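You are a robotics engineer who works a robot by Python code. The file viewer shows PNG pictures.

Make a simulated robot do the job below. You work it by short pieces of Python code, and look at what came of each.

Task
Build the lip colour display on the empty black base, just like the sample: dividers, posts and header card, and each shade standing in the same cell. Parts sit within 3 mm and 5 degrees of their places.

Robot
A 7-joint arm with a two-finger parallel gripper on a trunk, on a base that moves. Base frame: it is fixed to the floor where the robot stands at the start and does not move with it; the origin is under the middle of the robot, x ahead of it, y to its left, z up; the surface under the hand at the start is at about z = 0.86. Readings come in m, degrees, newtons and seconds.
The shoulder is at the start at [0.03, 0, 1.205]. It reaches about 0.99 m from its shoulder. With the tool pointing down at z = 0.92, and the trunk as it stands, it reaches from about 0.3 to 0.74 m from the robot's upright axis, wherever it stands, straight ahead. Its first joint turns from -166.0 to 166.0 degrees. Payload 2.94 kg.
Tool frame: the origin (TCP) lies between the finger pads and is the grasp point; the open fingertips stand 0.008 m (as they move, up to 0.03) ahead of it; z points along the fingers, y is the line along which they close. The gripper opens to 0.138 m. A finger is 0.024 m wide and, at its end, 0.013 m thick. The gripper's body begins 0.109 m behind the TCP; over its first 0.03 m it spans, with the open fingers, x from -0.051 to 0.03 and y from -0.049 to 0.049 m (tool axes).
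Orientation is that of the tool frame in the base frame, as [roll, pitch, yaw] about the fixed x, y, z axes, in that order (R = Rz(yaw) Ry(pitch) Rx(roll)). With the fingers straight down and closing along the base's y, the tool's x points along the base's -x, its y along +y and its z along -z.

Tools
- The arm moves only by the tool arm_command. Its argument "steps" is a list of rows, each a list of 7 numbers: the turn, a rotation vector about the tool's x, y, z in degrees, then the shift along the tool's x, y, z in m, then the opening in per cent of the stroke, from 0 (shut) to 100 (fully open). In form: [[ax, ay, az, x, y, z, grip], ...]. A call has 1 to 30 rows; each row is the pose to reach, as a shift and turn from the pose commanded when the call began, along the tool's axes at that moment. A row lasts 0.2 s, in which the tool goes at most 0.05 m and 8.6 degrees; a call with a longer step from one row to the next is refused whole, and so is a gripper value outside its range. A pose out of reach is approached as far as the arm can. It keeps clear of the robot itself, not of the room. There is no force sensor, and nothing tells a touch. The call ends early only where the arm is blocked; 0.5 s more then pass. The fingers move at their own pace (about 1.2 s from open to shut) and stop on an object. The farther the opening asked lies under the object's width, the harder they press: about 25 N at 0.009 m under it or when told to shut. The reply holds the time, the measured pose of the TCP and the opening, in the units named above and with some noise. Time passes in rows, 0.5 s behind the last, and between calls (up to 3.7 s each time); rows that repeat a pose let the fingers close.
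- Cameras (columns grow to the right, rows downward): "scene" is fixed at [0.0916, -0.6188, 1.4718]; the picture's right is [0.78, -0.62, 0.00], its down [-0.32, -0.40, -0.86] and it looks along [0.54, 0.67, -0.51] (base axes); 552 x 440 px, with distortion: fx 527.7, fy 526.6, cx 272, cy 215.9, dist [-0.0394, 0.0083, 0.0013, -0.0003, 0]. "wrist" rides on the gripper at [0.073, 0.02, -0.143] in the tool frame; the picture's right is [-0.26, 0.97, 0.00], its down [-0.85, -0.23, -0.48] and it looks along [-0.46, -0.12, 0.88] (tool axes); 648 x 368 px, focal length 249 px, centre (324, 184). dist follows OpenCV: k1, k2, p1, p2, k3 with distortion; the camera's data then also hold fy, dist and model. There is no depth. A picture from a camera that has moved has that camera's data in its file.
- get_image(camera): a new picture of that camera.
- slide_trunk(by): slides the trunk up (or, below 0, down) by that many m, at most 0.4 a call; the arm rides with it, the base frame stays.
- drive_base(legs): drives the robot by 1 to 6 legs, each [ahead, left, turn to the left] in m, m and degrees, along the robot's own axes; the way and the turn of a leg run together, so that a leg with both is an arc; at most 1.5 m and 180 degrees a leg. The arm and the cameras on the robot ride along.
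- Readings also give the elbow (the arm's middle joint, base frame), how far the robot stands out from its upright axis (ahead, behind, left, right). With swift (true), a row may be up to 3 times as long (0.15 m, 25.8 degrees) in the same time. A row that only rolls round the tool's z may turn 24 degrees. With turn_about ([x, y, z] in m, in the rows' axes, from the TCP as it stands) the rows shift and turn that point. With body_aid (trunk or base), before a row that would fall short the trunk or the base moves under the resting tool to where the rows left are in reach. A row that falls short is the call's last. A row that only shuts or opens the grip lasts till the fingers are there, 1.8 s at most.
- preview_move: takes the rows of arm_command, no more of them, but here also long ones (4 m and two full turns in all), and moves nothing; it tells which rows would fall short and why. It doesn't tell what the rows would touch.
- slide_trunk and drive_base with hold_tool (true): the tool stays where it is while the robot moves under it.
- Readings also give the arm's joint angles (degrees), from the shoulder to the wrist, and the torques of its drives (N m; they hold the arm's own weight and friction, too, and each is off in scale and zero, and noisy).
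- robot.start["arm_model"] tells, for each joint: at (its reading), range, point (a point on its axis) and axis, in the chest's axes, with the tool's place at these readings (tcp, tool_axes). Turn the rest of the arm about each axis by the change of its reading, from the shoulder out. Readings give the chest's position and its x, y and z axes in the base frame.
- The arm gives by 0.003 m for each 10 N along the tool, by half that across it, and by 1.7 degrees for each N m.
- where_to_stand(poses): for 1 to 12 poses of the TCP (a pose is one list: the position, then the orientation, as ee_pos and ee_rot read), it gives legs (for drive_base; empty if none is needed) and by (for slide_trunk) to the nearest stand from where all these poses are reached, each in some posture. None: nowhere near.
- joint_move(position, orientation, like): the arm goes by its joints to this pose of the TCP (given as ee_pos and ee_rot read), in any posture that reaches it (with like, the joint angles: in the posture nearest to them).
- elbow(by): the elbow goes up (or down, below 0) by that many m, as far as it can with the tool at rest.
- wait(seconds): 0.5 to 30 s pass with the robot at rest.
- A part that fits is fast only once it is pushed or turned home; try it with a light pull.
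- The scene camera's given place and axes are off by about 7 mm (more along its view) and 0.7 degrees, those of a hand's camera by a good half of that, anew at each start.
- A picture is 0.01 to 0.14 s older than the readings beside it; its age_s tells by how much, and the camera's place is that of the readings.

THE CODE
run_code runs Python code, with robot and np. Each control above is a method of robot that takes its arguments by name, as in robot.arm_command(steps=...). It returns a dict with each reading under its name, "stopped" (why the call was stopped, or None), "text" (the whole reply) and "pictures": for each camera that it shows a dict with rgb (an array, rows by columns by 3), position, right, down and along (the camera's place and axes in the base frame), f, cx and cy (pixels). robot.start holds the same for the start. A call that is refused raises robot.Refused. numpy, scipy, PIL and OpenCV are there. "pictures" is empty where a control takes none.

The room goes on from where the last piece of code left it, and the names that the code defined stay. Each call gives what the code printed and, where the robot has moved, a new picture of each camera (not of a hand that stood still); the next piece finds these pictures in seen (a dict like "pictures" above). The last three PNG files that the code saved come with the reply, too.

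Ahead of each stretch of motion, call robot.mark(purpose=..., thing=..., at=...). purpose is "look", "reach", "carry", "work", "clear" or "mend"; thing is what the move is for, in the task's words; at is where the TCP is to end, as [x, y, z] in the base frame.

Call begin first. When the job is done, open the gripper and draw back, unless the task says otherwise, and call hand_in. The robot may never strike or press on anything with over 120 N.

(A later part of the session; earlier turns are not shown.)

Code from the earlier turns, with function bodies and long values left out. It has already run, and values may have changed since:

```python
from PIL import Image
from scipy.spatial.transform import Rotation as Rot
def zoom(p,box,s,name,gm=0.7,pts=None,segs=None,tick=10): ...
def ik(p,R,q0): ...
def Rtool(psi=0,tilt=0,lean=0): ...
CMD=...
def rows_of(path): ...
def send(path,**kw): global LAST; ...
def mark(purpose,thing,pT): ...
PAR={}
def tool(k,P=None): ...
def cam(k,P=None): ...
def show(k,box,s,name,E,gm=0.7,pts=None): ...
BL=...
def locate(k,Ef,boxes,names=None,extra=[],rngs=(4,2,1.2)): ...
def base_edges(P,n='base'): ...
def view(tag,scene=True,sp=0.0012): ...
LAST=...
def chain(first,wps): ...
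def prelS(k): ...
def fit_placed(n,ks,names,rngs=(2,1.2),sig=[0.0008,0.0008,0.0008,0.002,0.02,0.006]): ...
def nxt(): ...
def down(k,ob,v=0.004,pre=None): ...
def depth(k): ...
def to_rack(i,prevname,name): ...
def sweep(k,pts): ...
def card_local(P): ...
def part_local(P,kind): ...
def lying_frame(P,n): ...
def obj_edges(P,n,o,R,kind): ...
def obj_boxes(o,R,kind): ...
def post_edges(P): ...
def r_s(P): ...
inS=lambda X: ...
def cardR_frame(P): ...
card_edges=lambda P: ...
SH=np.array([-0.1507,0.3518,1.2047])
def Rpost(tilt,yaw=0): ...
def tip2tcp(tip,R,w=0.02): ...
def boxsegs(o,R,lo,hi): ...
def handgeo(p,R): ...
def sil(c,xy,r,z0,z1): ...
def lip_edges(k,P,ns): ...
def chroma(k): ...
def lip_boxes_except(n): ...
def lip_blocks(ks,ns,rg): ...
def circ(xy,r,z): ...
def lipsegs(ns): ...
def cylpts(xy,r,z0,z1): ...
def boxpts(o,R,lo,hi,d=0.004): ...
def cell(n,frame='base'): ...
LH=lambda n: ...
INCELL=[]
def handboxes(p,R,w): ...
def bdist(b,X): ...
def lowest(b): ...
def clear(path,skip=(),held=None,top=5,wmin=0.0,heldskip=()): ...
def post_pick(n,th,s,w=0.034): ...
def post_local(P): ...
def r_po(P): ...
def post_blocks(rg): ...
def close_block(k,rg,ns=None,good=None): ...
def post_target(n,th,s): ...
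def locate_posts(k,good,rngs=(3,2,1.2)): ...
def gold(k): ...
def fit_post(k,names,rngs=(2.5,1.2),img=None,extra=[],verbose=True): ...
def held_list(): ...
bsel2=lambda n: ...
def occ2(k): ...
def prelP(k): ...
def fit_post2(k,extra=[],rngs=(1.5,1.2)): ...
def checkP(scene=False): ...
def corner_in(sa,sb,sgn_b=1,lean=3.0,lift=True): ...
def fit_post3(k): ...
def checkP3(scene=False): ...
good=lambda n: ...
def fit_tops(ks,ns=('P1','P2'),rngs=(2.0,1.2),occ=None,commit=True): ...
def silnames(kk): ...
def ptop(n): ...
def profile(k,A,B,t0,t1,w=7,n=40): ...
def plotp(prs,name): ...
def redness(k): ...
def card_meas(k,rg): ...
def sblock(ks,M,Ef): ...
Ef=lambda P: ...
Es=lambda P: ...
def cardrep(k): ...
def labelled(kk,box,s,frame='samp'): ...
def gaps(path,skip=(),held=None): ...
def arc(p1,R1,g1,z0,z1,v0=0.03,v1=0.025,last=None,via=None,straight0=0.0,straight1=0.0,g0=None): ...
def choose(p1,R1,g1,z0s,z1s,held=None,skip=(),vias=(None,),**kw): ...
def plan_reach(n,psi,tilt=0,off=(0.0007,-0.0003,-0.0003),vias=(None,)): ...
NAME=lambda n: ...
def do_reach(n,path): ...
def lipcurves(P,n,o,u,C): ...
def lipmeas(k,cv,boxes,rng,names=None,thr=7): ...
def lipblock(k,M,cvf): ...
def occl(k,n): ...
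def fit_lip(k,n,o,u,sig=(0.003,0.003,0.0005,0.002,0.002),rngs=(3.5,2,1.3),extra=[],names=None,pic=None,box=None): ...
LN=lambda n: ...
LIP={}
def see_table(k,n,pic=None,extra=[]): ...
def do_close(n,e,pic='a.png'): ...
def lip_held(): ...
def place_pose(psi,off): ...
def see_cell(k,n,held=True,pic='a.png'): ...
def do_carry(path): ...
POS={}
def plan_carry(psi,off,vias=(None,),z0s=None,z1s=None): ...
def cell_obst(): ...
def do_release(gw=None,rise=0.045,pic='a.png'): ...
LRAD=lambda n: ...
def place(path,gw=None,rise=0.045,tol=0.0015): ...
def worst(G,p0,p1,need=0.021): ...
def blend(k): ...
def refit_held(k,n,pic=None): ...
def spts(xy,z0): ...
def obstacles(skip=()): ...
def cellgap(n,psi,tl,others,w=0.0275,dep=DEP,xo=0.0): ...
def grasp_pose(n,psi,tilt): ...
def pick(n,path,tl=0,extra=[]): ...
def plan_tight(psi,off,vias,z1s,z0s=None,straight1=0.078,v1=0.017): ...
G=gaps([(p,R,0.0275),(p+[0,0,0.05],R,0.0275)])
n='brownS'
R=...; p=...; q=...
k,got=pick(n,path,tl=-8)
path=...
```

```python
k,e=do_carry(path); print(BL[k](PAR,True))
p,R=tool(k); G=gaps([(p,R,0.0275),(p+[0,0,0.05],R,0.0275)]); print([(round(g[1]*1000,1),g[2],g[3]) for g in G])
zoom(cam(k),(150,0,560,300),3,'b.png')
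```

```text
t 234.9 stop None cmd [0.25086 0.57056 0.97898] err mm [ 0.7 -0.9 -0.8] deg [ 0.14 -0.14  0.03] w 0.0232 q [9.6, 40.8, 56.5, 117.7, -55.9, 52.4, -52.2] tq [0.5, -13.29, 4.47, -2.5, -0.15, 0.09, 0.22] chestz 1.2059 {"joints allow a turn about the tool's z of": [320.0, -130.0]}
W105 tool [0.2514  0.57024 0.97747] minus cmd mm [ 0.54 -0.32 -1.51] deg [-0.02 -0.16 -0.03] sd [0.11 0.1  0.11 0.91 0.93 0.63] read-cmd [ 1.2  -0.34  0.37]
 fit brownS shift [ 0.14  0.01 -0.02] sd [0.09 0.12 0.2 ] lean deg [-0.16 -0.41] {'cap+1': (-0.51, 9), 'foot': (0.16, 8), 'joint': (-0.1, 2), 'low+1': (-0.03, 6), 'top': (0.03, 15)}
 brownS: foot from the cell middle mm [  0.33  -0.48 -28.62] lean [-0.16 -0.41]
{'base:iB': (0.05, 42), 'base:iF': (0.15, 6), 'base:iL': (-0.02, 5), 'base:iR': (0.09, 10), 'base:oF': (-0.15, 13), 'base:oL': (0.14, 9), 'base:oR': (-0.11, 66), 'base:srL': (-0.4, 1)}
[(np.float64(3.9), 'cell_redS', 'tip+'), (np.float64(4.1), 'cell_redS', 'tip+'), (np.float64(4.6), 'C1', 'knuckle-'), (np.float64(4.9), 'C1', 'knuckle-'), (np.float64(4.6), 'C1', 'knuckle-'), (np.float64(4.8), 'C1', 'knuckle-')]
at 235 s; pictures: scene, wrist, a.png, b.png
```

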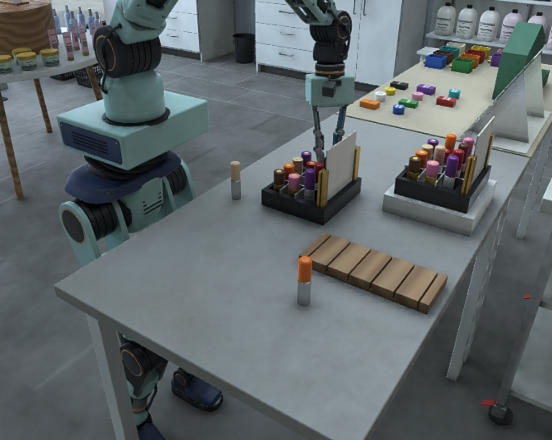

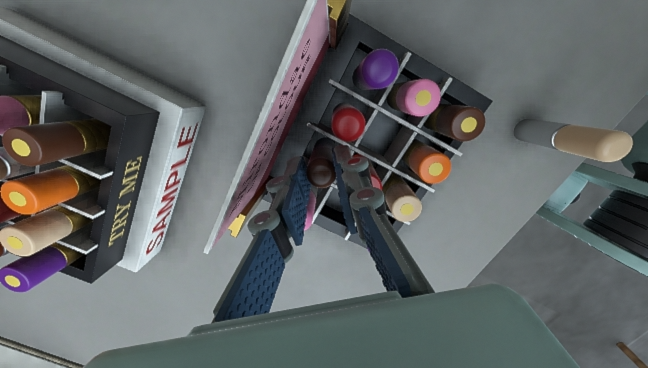

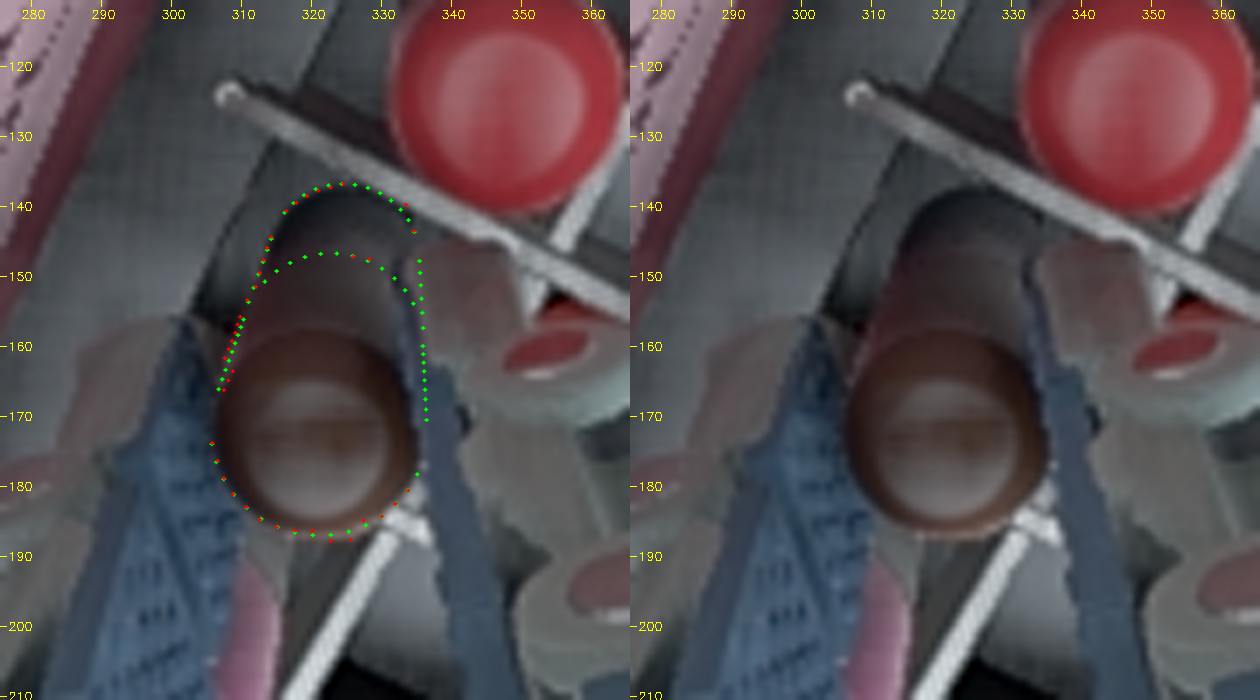

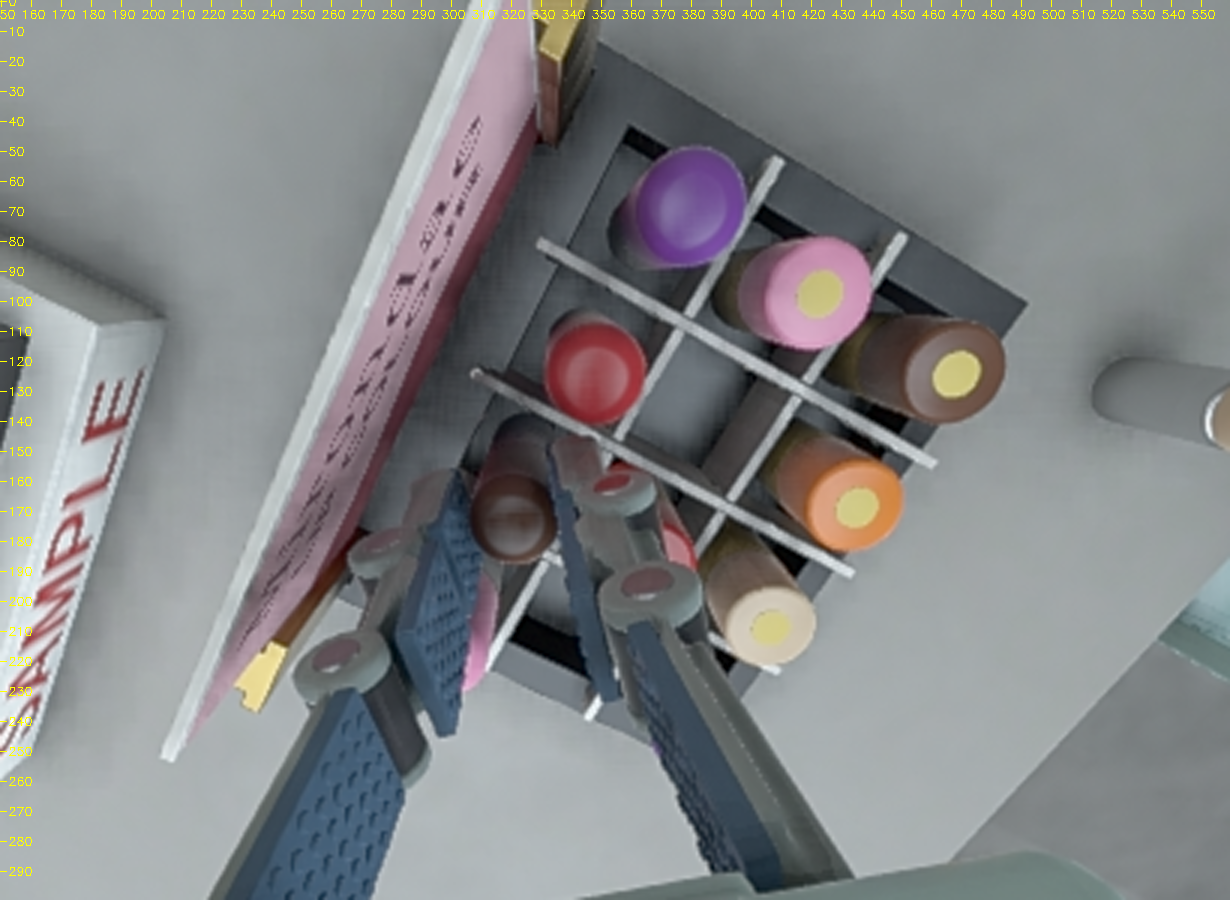

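```python
k=do_release(0.0278,0.05)
n='beigeS'; DEP=0.0165; XO=0.0
path,ok=plan_reach(n,40,-12,off=(0.0,0.0002,-0.0005),vias=(None,))
print([(np.round(q,3).tolist(),round(np.degrees(Rot.from_matrix(R_@path[-1][1].T).magnitude()))) for q,R_,w in path])
q=np.array(LAST['joint angles'])
for p,R,w in path[::2]+[path[-1]]:
    q,e=ik(p-SH,R,q); print(np.round(q),round(e,2))
```

```text
release: least 4.6 ('cell_redS', 'tip+')
t 236.6 stop None cmd [0.25086 0.57056 1.02898] err mm [-0.3 -0.2  0.4] deg [ 0.14 -0.14  0.13] w 0.0281 q [13.9, 35.6, 62.2, 116.1, -48.7, 56.9, -58.1] tq [-0.05, -11.55, 4.32, -4.18, -0.11, 0.24, 0.17] chestz 1.2059 {"joints allow a turn about the tool's z of": [320.0, -130.0]}
W106 tool [0.25047 0.56996 1.0281 ] minus cmd mm [-0.39 -0.61 -0.88] deg [ 0.14 -0.14  0.03] sd [0.15 0.15 0.15 0.95 0.96 0.71] read-cmd [ 0.24 -1.    1.3 ]
 fit brownS shift [ 0.16 -0.2   0.01] sd [0.09 0.11 0.2 ] lean deg [0.32 0.07] {'cap+1': (-0.18, 9), 'cap-1': (-0.04, 4), 'foot': (0.12, 10), 'joint': (0.4, 8), 'low+1': (0.18, 6), 'low-1': (0.2, 4), 'top': (0.05, 12)}
 brownS: foot from the cell middle mm [  0.02  -0.79 -27.09] lean [0.32 0.07]
z0 1.029 z1 1.032 via None rows 16 transit (np.float64(17.6), 'C1', 'knuckle-', array([0.237, 0.561, 1.029])) OK | least 5.8 ('C1', 'knuckle-') [0.251 0.571 1.029]
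16 rows: every row is in reach
[([0.244, 0.566, 1.029], 89), ([0.23, 0.557, 1.029], 82), ([0.216, 0.547, 1.029], 74), ([0.201, 0.538, 1.03], 66), ([0.187, 0.528, 1.03], 59), ([0.173, 0.519, 1.03], 51), ([0.159, 0.51, 1.03], 43), ([0.145, 0.5, 1.031], 36), ([0.131, 0.491, 1.031], 28), ([0.117, 0.482, 1.031], 21), ([0.102, 0.472, 1.031], 13), ([0.091, 0.465, 1.028], 5), ([0.082, 0.459, 1.018], 0), ([0.078, 0.457, 0.998], 0), ([0.078, 0.457, 0.977], 0), ([0.078, 0.457, 0.967], 0)]
[ 14.  35.  62. 117. -48.  57. -55.] 0.0
[ 14.  30.  60. 121. -43.  55. -42.] 0.0
[ 15.  26.  59. 125. -37.  54. -30.] 0.0
[ 17.  21.  59. 129. -31.  52. -20.] 0.0
[ 19.  16.  58. 133. -24.  51. -12.] 0.0
[ 22.  10.  57. 138. -15.  49.  -6.] 0.0
[ 23.   9.  55. 142. -12.  46.   3.] 0.0
[ 15.  17.  48. 144. -23.  39.  13.] 0.0
[ 13.  20.  46. 144. -26.  37.  16.] 0.0
at 237 s; pictures: scene, wrist, a.png
```

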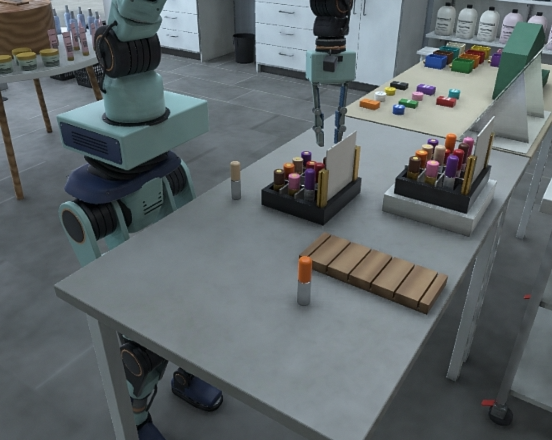

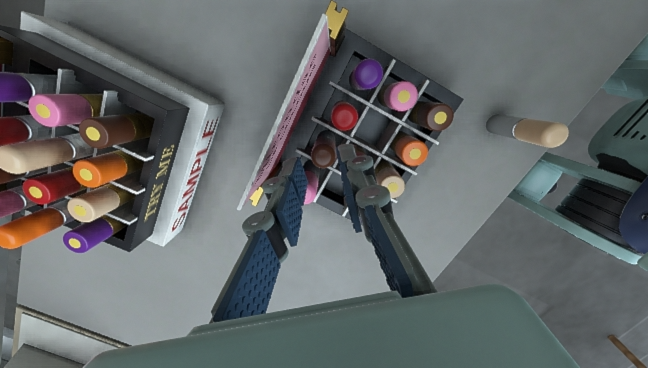

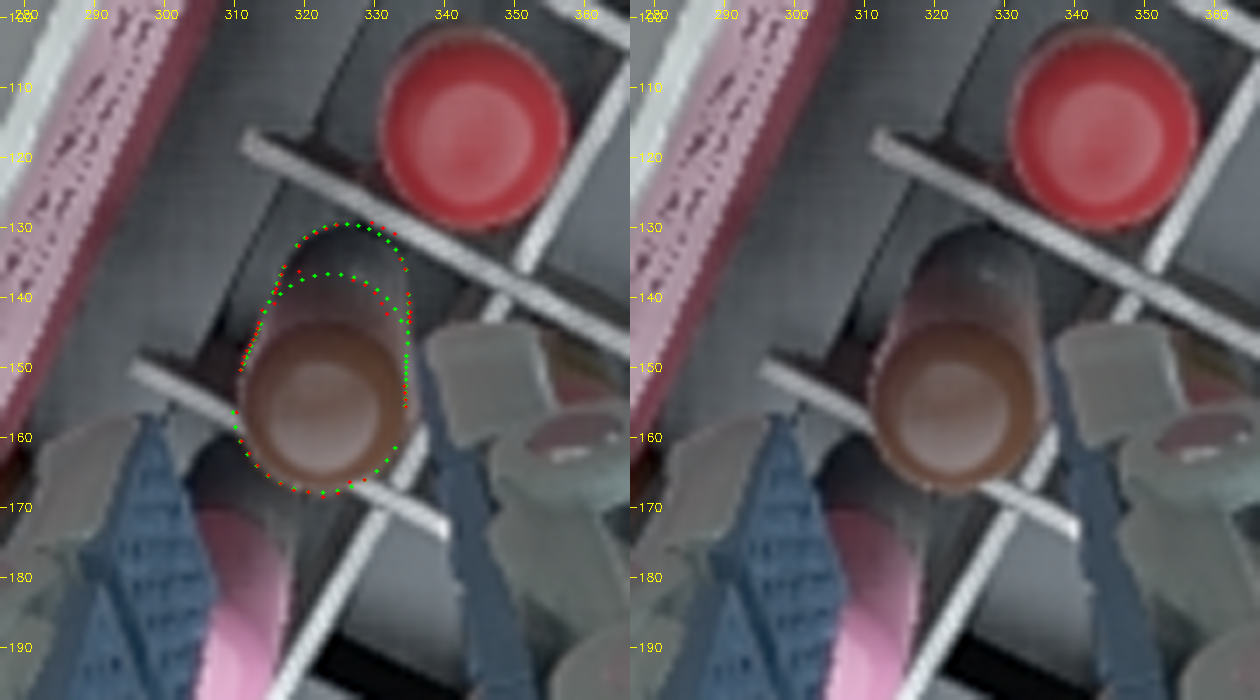

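```python
k,got=pick(n,path,tl=-12)
if got: path,ok=plan_tight(25,(0.001,-0.0002,-0.0005),vias=(None,),z1s=[1.08,1.092,1.10],straight1=0.066,v1=0.019)
```

```text
t 240.3 stop None cmd [0.07847 0.45658 0.96652] err mm [ 1.  -0.2 -0.2] deg [ 0.15  0.13 -0.04] w 0.0427 q [14.6, 20.3, 47.9, 144.4, -27.4, 37.2, 17.2] tq [0.73, -8.53, 1.8, -1.51, 0.16, 0.3, 0.16] chestz 1.2054 {"joints allow a turn about the tool's z of": [250.0, -230.0]}
 fit beigeS shift [-0.27 -0.69  0.06] sd [0.11 0.06 0.39] lean deg [ 0.02 -0.02] {'cap+1': (-0.3, 9), 'cap-1': (0.06, 9), 'foot': (-0.03, 12), 'joint': (0.0, 12), 'low+1': (0.41, 4), 'low-1': (-0.53, 5), 'top': (-0.03, 16)}
 grip point in tool [ 1.23  1.28 22.19] foot [0.0747 0.4532 0.8591]
 miss [ 1.29  1.28 -0.17]
t 241.5 stop None cmd [0.07669 0.45675 0.96652] err mm [-0.7 -0.6 -0.9] deg [ 0.21  0.05 -0.04] w 0.0227 q [14.5, 20.0, 48.1, 144.8, -27.2, 37.0, 17.3] tq [0.0, -8.37, 1.51, -1.52, 0.09, 0.38, 0.21] chestz 1.2054 {"joints allow a turn about the tool's z of": [250.0, -230.0]}
 fit beigeS shift [ 0.56  1.25 -0.03] sd [0.12 0.09 0.29] lean deg [0.01 0.03] {'cap+1': (-0.16, 9), 'foot': (-0.09, 9), 'joint': (-0.01, 8), 'low+1': (0.35, 4), 'top': (-0.0, 12)}
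 held: foot in tool [-18.55  -0.49 105.89] axis [ 0.2079  0.0046 -0.9781] tool-cmd [ 1.54  0.21 -0.12]
 fit beigeS shift [ 0.52  1.25 -0.05] sd [0.12 0.08 0.29] lean deg [-0.01  0.03] {'cap+1': (-0.16, 9), 'foot': (-0.08, 9), 'joint': (0.0, 8), 'low+1': (0.35, 4), 'top': (0.01, 13)}
 held: foot in tool [-18.52  -0.48 105.78] axis [ 0.208   0.0048 -0.9781] tool-cmd [ 1.54  0.21 -0.26]
z0 1.052 z1 1.092 via None rows 14 transit (np.float64(21.2), 'cell_brownG', 'held', array([0.143, 0.492, 1.071])) OK | least 2.3 ('L2', 'held') [0.215 0.531 0.98 ]
14 rows: every row is in reach
hand only: [(np.float64(1.08), 30.0, '', ''), (np.float64(1.064), 30.0, '', ''), (np.float64(1.047), 30.0, '', ''), (np.float64(1.029), 30.0, '', ''), (np.float64(1.011), np.float64(22.3), 'cell_redS', 'tip-'), (np.float64(0.993), np.float64(15.2), 'cell_redS', 'tip-'), (np.float64(0.98), np.float64(5.6), 'cell_redG', 'tip+')]
[([0.077, 0.457, 0.98], 15), ([0.077, 0.457, 1.006], 15), ([0.079, 0.458, 1.032], 15), ([0.098, 0.468, 1.056], 13), ([0.134, 0.488, 1.068], 9), ([0.17, 0.507, 1.079], 5), ([0.206, 0.526, 1.08], 0), ([0.214, 0.531, 1.065], 0), ([0.215, 0.531, 1.047], 0), ([0.215, 0.531, 1.029], 0), ([0.215, 0.531, 1.012], 0), ([0.215, 0.531, 0.994], 0), ([0.215, 0.531, 0.983], 0), ([0.215, 0.531, 0.98], 0)]
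at 242 s; pictures: scene, wrist, b.png, a.png
```

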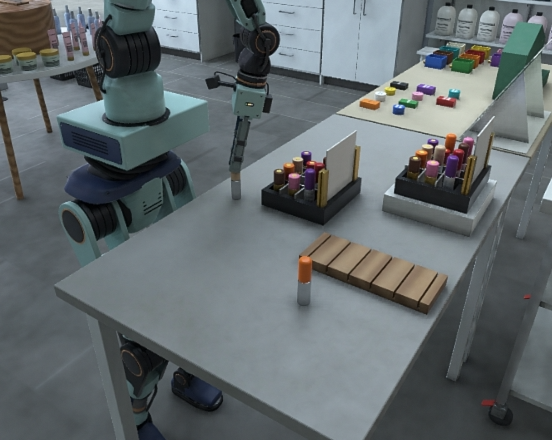

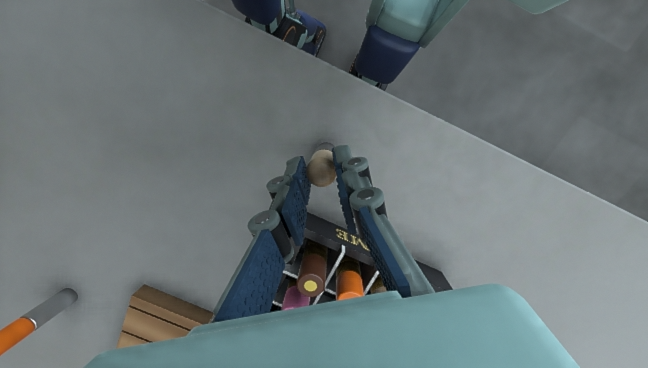

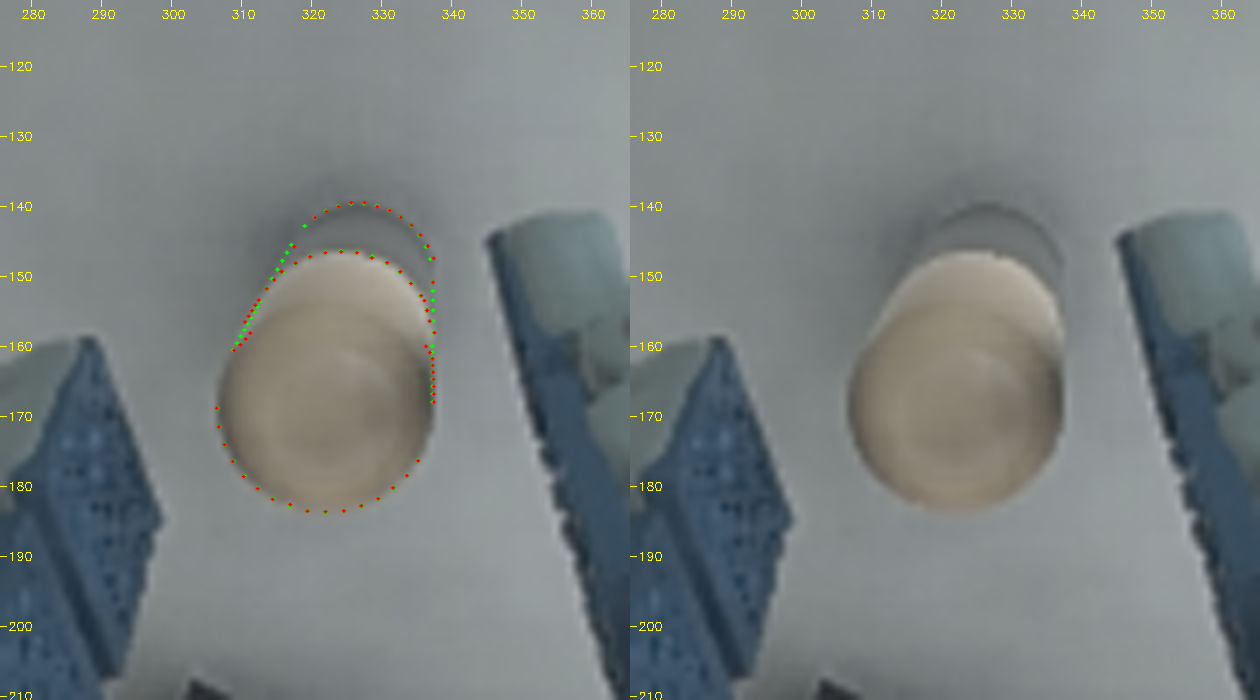

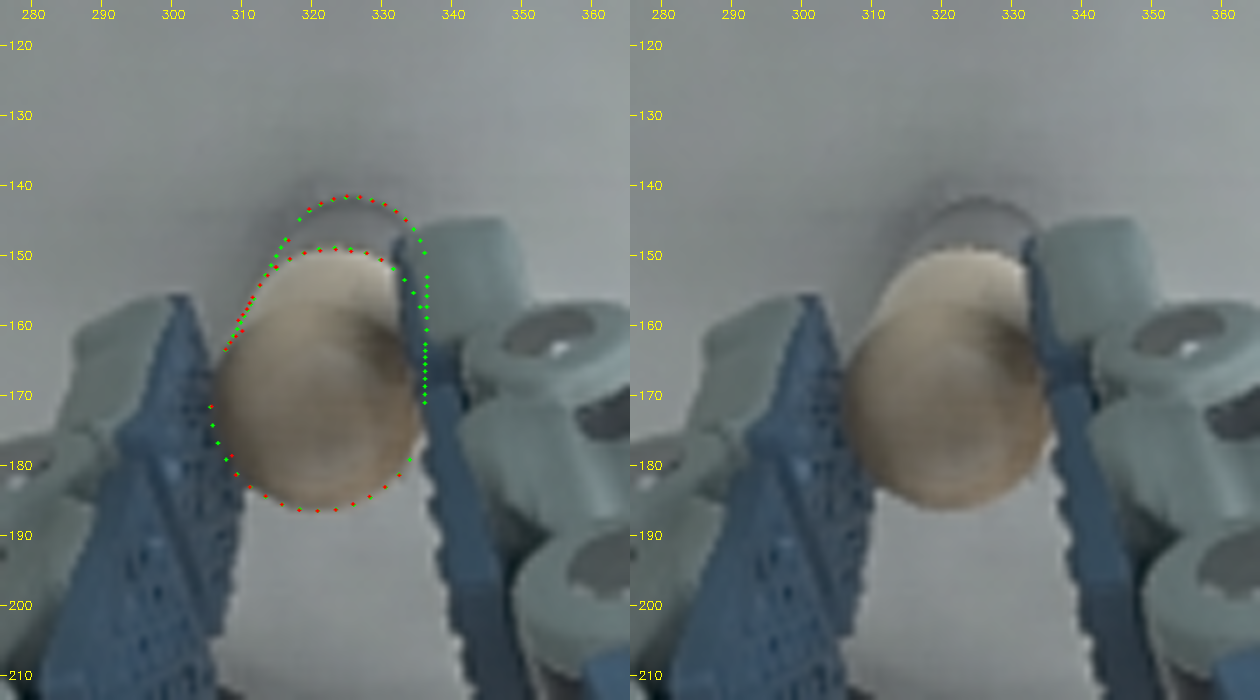

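```python
k,done=place(path,gw=0.0285,rise=0.05)
if done:
    n='orangeS'; DEP=0.0165
    path,ok=plan_reach(n,15,0,off=(0.0003,0.0,-0.0004),vias=(None,np.array([0.232,0.42,1.035])))
    print([(np.round(q,3).tolist()) for q,R_,w in path])
```

```text
t 244.6 stop None cmd [0.21548 0.53146 0.98023] err mm [ 1.1 -0.5  0.5] deg [0.  0.  0.2] w 0.0227 q [7.8, 36.1, 44.0, 114.9, -28.2, 53.9, 27.6] tq [-0.06, -13.19, 3.13, -3.3, 0.13, 0.38, 0.21] chestz 1.2039 {"joints allow a turn about the tool's z of": [220.0, -230.0]}
W109 tool [0.21693 0.5313  0.97965] minus cmd mm [ 1.45 -0.16 -0.59] deg [0.12 0.03 0.22] sd [0.09 0.12 0.11 0.99 0.96 0.59] read-cmd [ 1.75 -0.14 -0.47]
 fit beigeS shift [-0.03 -0.11  0.06] sd [0.1  0.09 0.2 ] lean deg [-0.05  0.23] {'cap+1': (-0.17, 9), 'foot': (0.06, 4), 'joint': (-0.04, 8), 'low+1': (-0.01, 6), 'top': (-0.07, 12)}
 beigeS: foot from the cell middle mm [  0.31  -0.01 -27.72] lean [-0.05  0.23]
release: least 5.7 ('cell_redG', 'tip+')
t 246.3 stop None cmd [0.21548 0.53146 1.03023] err mm [0.1 0.6 0.3] deg [ 0.04 -0.09  0.2 ] w 0.0287 q [10.7, 30.3, 47.5, 113.4, -23.0, 59.7, 23.9] tq [0.05, -12.3, 3.14, -4.32, 0.14, 0.46, 0.14] chestz 1.2038 {"joints allow a turn about the tool's z of": [170.0, -230.0]}
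W110 tool [0.21697 0.53208 1.02877] minus cmd mm [ 1.5   0.62 -1.47] deg [ 0.03 -0.14  0.2 ] sd [0.14 0.16 0.15 0.99 0.97 0.66] read-cmd [ 2.49 -0.57 -0.22]
 fit beigeS shift [0.35 0.58 0.03] sd [0.09 0.09 0.2 ] lean deg [-0.24 -0.1 ] {'cap+1': (-0.33, 9), 'foot': (0.25, 11), 'joint': (-0.04, 10), 'low+1': (0.05, 5), 'top': (-0.06, 15)}
 beigeS: foot from the cell middle mm [  1.02   0.71 -27.07] lean [-0.24 -0.1 ]
z0 1.030 z1 1.017 via [0.232 0.42  1.035] rows 12 transit (30.0, '', '', array([0.22 , 0.5  , 1.032])) OK | least 9.9 ('orangeS', 'tip-') [0.403 0.219 0.977]
12 rows: every row is in reach
[[0.219, 0.511, 1.031], [0.225, 0.469, 1.033], [0.237, 0.428, 1.034], [0.257, 0.391, 1.032], [0.284, 0.359, 1.029], [0.311, 0.327, 1.027], [0.339, 0.295, 1.024], [0.366, 0.262, 1.021], [0.393, 0.23, 1.017], [0.403, 0.219, 0.998], [0.403, 0.219, 0.977], [0.403, 0.219, 0.967]]
at 246 s; pictures: scene, wrist, a.png, b.png
```

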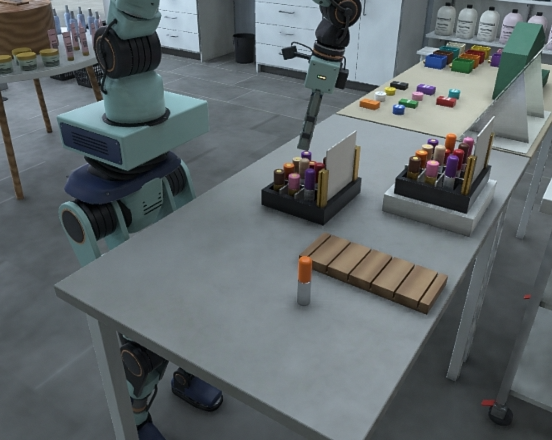

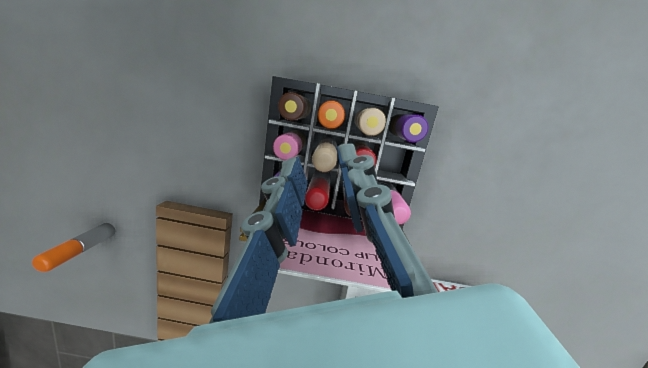

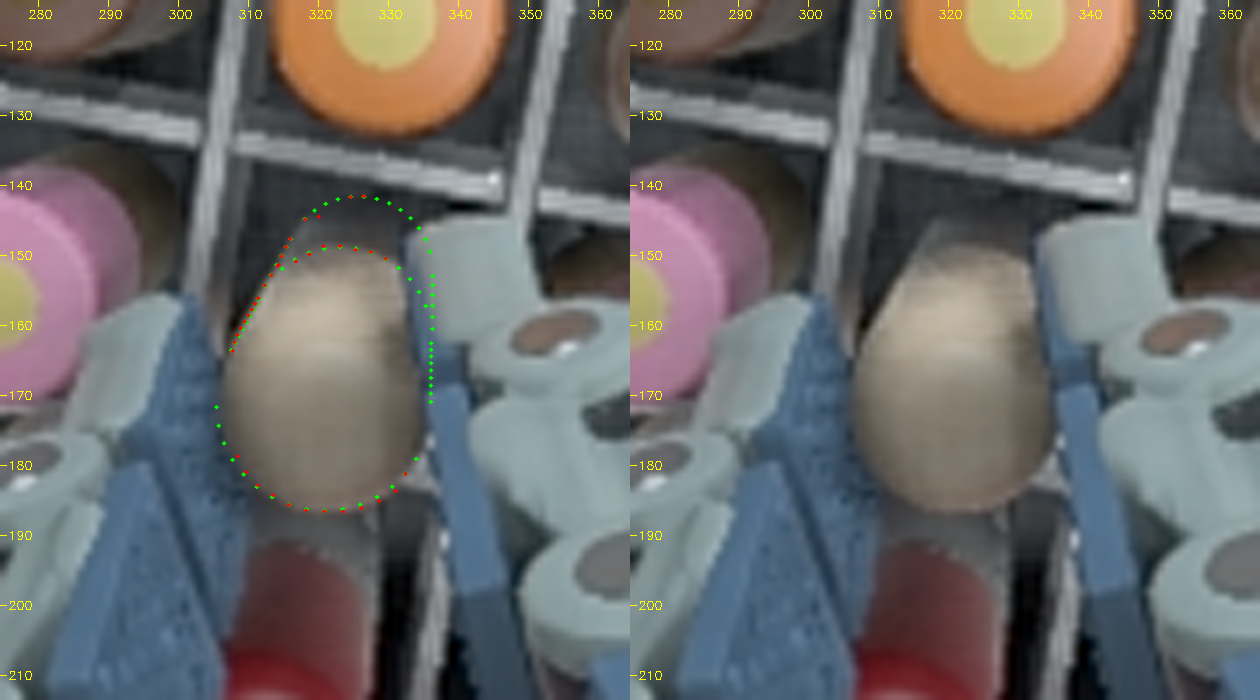

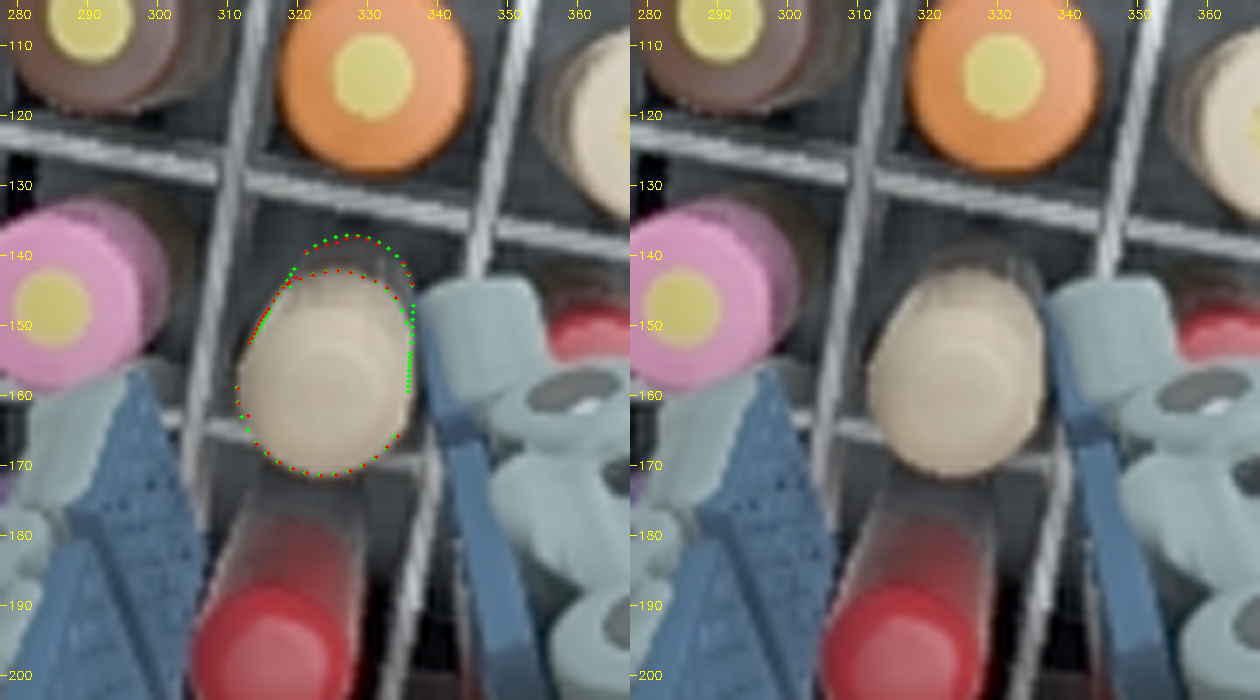

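```python
k,got=pick(n,path,tl=0)
if got: path,ok=plan_tight(12,(0.001,-0.0003,-0.0005),vias=(np.array([0.205,0.43,1.098]),np.array([0.2,0.43,1.105])),z1s=[1.10,1.11],straight1=0.066,v1=0.019)
```

```text
t 249.1 stop None cmd [0.40301 0.2189  0.9669 ] err mm [ 0.4 -1.  -0.9] deg [0.07 0.12 0.1 ] w 0.043 q [38.5, 46.8, 35.3, 92.0, -32.3, 52.0, -6.5] tq [0.15, -18.39, 3.68, -3.93, -0.04, -0.05, 0.27] chestz 1.2057 {"joints allow a turn about the tool's z of": [240.0, -190.0]}
 fit orangeS shift [ 1.03  0.01 -0.66] sd [0.17 0.05 0.35] lean deg [0.02 0.03] {'cap+1': (0.0, 9), 'cap-1': (-0.15, 9), 'foot': (-0.05, 13), 'joint': (0.08, 12), 'low+1': (0.83, 2), 'low-1': (-0.14, 6), 'top': (0.05, 16)}
 grip point in tool [ 0.3   0.65 22.25] foot [0.4043 0.2189 0.8583]
 miss [ 0.3   0.65 -0.5 ]
t 250.8 stop None cmd [0.40284 0.21953 0.9669 ] err mm [-0.4 -0.9  0.6] deg [0.07 0.12 0.1 ] w 0.0231 q [38.5, 46.5, 35.4, 92.2, -32.2, 52.0, -6.4] tq [0.21, -17.63, 3.78, -4.47, 0.01, 0.04, 0.19] chestz 1.2057 {"joints allow a turn about the tool's z of": [240.0, -190.0]}
 fit orangeS shift [-0.34  0.14 -0.34] sd [0.15 0.09 0.28] lean deg [-0.38  0.26] {'cap+1': (0.22, 8), 'foot': (-0.05, 13), 'joint': (0.11, 11), 'low+1': (0.66, 4), 'low-1': (-0.25, 4), 'top': (0.13, 14)}
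 held: foot in tool [ -0.29  -0.43 108.03] axis [ 0.0066  0.0065 -1.    ] tool-cmd [ 1.44 -0.56 -0.21]
 fit orangeS shift [-0.37  0.14 -0.34] sd [0.15 0.09 0.28] lean deg [-0.39  0.26] {'cap+1': (0.23, 8), 'foot': (-0.05, 13), 'joint': (0.11, 11), 'low+1': (0.66, 4), 'low-1': (-0.25, 4), 'top': (0.13, 14)}
 held: foot in tool [ -0.28  -0.43 107.96] axis [ 0.0068  0.0066 -1.    ] tool-cmd [ 1.44 -0.56 -0.28]
z0 1.012 z1 1.100 via [0.205 0.43  1.098] rows 20 transit (np.float64(24.1), 'cell_beigeS', 'held', array([0.208, 0.516, 1.099])) OK | least 3.2 ('L2', 'held') [0.211 0.61  0.981]
20 rows: every row is in reach
hand only: [(np.float64(1.086), 30.0, '', ''), (np.float64(1.068), 30.0, '', ''), (np.float64(1.05), 30.0, '', ''), (np.float64(1.032), 30.0, '', ''), (np.float64(1.013), np.float64(24.8), 'cell_pinkS', 'tip-'), (np.float64(0.995), np.float64(15.7), 'cell_pinkS', 'tip-'), (np.float64(0.98), np.float64(9.3), 'cell_redG', 'tip-')]
[([0.403, 0.22, 0.98], 3), ([0.4, 0.223, 1.007], 3), ([0.374, 0.25, 1.024], 3), ([0.345, 0.281, 1.037], 2), ([0.317, 0.311, 1.049], 2), ([0.288, 0.341, 1.062], 2), ([0.26, 0.372, 1.074], 2), ([0.232, 0.403, 1.086], 1), ([0.213, 0.441, 1.095], 1), ([0.207, 0.484, 1.099], 1), ([0.209, 0.527, 1.099], 1), ([0.21, 0.571, 1.1], 0), ([0.211, 0.603, 1.086], 0), ([0.211, 0.609, 1.069], 0), ([0.211, 0.61, 1.051], 0), ([0.211, 0.61, 1.032], 0), ([0.211, 0.61, 1.014], 0), ([0.211, 0.61, 0.995], 0), ([0.211, 0.61, 0.984], 0), ([0.211, 0.61, 0.981], 0)]
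at 251 s; pictures: scene, wrist, b.png, a.png
```

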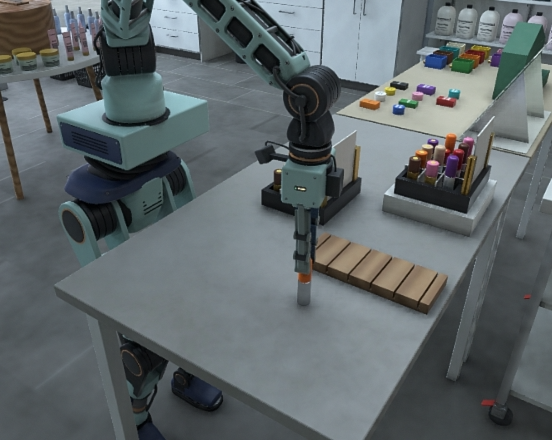

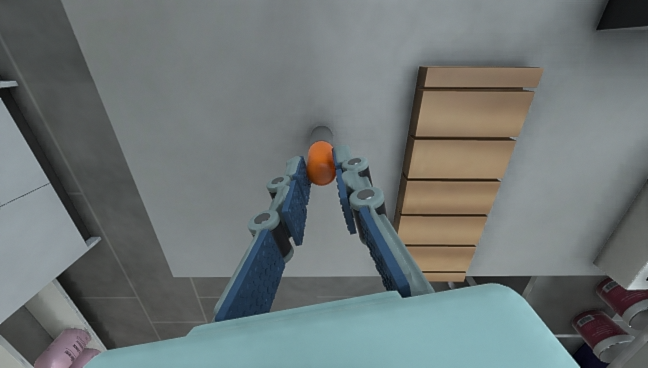

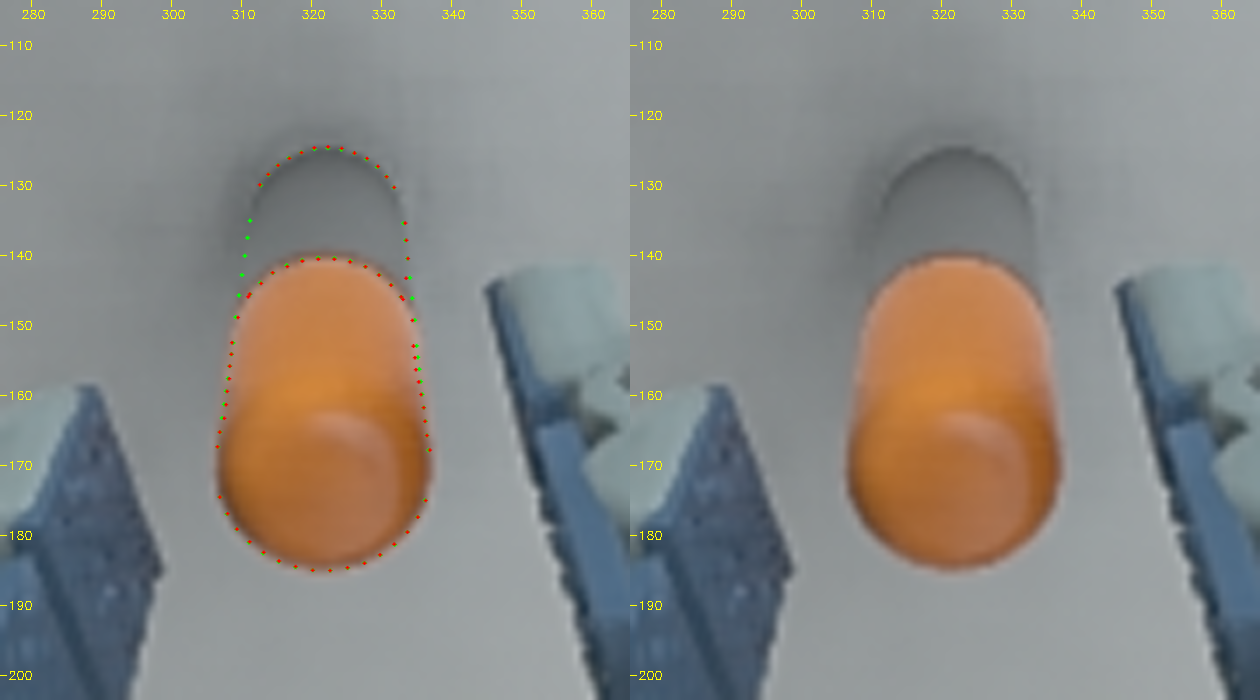

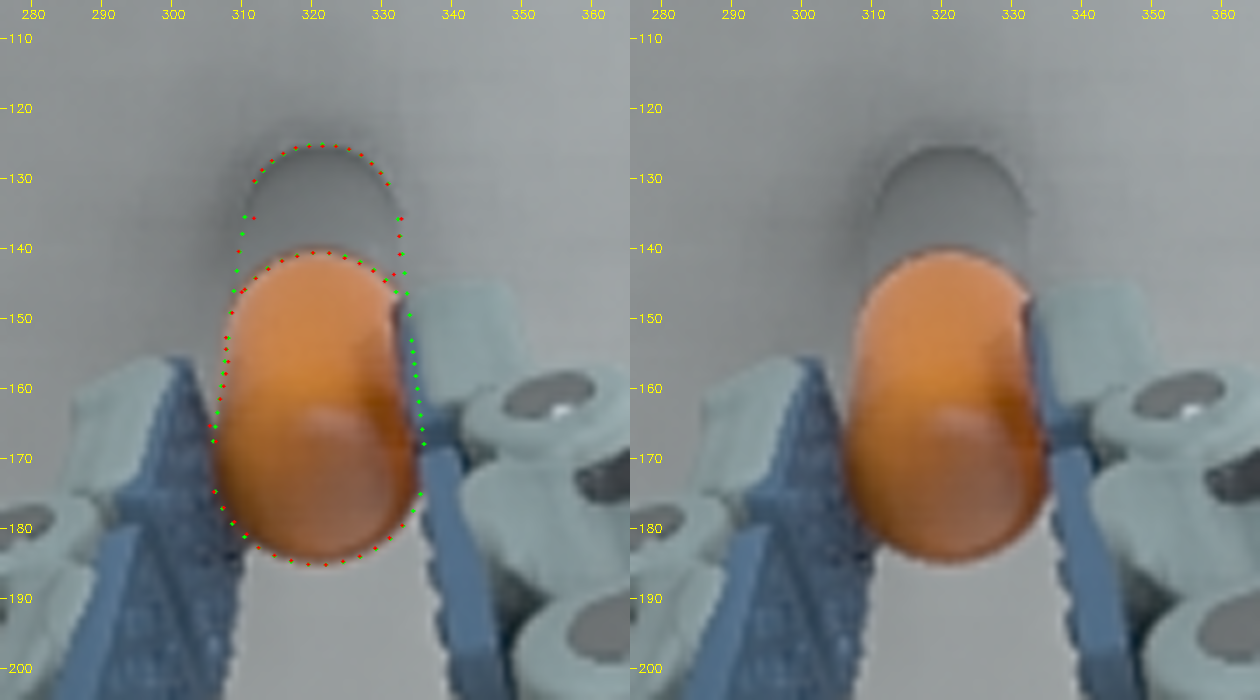

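```python
k,e=do_carry(path)
p0,R0=CMD['p'].copy(),CMD['R'].copy()
pend=np.array([0.16,0.565,1.13])
fin=chain([(p0,R0,0.029)],[dict(p=p0+[0,0,0.04],v=0.022,r=0),dict(p=p0+[0,0,0.085],g=0.045,v=0.03,r=0.03),dict(p=pend,R=Rtool(12,0),g=0.11,v=0.04)])
INCELL.append(n); G=gaps([(p0,R0,0.029)]+fin,skip=('cell_'+n,)); print(len(fin),min(G,key=lambda t:t[1])); INCELL.remove(n)
print([(np.round(q,3).tolist(),round(w,3)) for q,R_,w in fin])
print(robot.preview_move(steps=[[float(x) for x in r] for r in rows_of(fin)])['text'])
```

```text
t 255.0 stop None cmd [0.21149 0.60984 0.98088] err mm [ 0.8 -0.1 -0.1] deg [-0.02  0.1   0.1 ] w 0.0231 q [-1.4, 33.0, 44.3, 118.2, -34.3, 42.4, 55.3] tq [-0.23, -11.59, 2.54, -3.07, -0.09, -0.09, 0.21] chestz 1.2038 {"joints allow a turn about the tool's z of": [200.0, -250.0]}
W113 tool [0.21231 0.60913 0.98069] minus cmd mm [ 0.82 -0.72 -0.2 ] deg [-0.12  0.3   0.03] sd [0.1  0.1  0.17 0.98 0.91 0.59] read-cmd [ 0.04 -1.32  0.75]
 fit orangeS shift [-0.12 -0.16  0.04] sd [0.12 0.08 0.19] lean deg [-0.12  0.38] {'cap+1': (-0.2, 9), 'foot': (-0.22, 1), 'joint': (0.04, 10), 'low+1': (0.0, 6), 'low-1': (0.03, 4), 'top': (-0.01, 13)}
 orangeS: foot from the cell middle mm [ -0.92  -0.77 -27.35] lean [-0.12  0.38]
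9 (array([0.21149, 0.60984, 0.98088]), np.float64(0.007977302226306958), 'cell_redG', 'tip-')
[([0.211, 0.61, 0.981], 0.029), ([0.211, 0.61, 0.991], 0.029), ([0.211, 0.61, 1.01], 0.029), ([0.211, 0.61, 1.033], 0.033), ([0.21, 0.608, 1.06], 0.043), ([0.199, 0.599, 1.082], 0.061), ([0.183, 0.585, 1.101], 0.081), ([0.168, 0.572, 1.12], 0.1), ([0.16, 0.565, 1.13], 0.11)]
every row is in reach
at 255 s; pictures: scene, wrist, a.png
```

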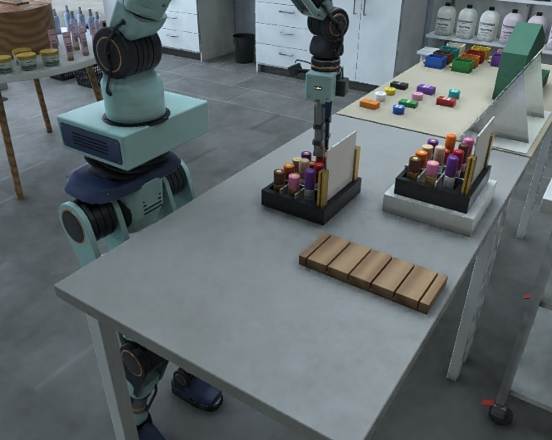

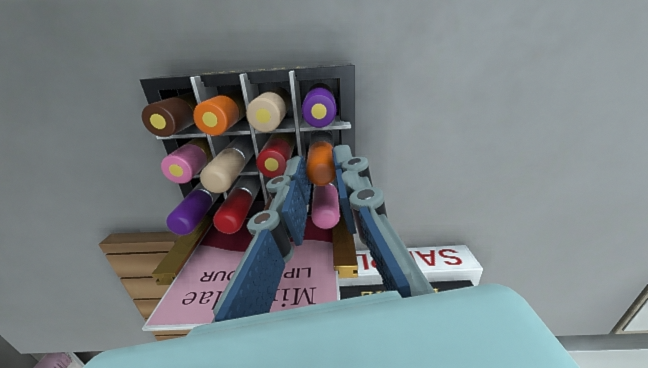

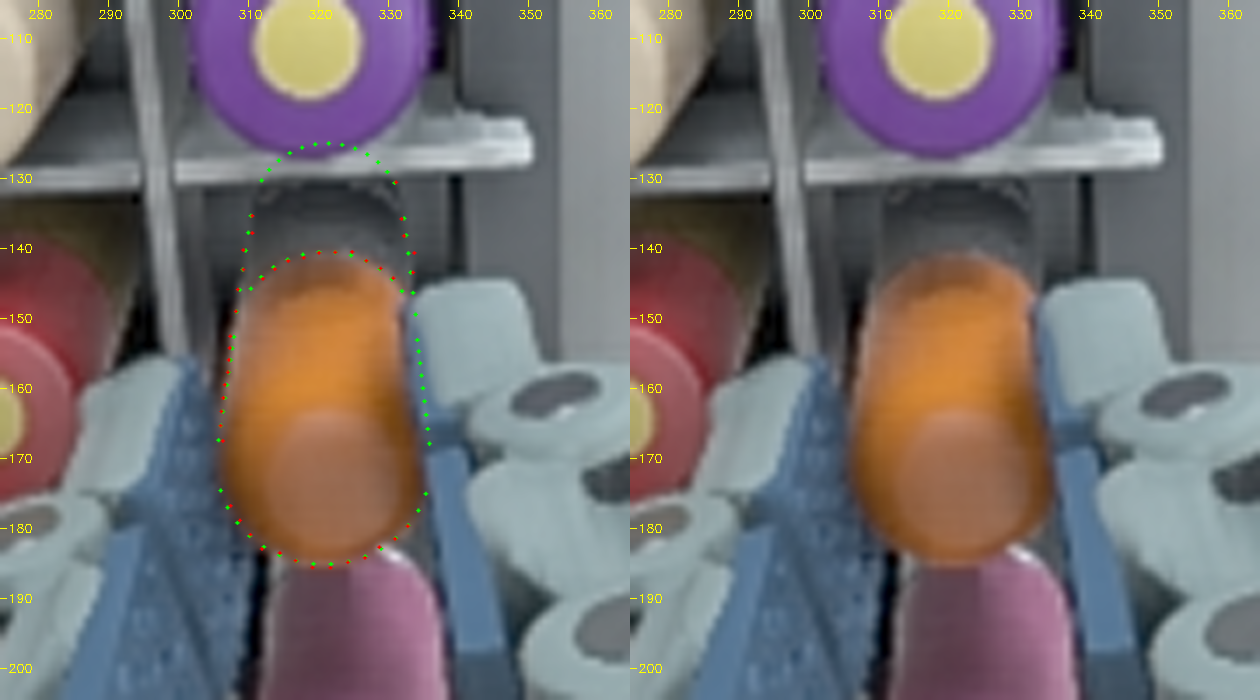

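```python
INCELL.append(n); mark('clear',NAME(n),pend); send(fin); LIP.clear()
k=view(nxt()); locate(k,base_edges,occ2,bsel2); print(k,BL[k](PAR,True))
zoom(cam(k),(220,90,520,310),4,'a.png')
Image.fromarray(zoom(cam('S'+k[1:]),(250,100,510,235),5,None)).save('b.png')
```

```text
t 257.5 stop None cmd [0.16  0.565 1.13 ] err mm [ 0.2  0.8 -0.5] deg [ 0.14 -0.17  0.  ] w 0.1096 q [24.0, 1.9, 62.3, 122.2, -2.0, 56.7, 27.2] tq [-0.27, -4.96, 0.17, -5.84, -0.03, 0.09, 0.22] chestz 1.2068 {"joints allow a turn about the tool's z of": [140.0, -260.0]}
W114 tool [0.16192 0.56511 1.128  ] minus cmd mm [ 1.92  0.11 -2.  ] deg [ 0.15 -0.12  0.08] sd [0.24 0.25 0.28 0.97 0.94 0.74] read-cmd [ 2.01  0.12 -0.43]
W114 {'base:iB': (-0.0, 2), 'base:iF': (-0.1, 37), 'base:iL': (0.03, 6), 'base:iR': (0.04, 5), 'base:oF': (0.28, 26), 'base:oL': (-0.02, 36), 'base:oR': (-0.05, 27), 'base:tF': (-0.1, 43)}
at 258 s; pictures: scene, wrist, a.png, b.png
```

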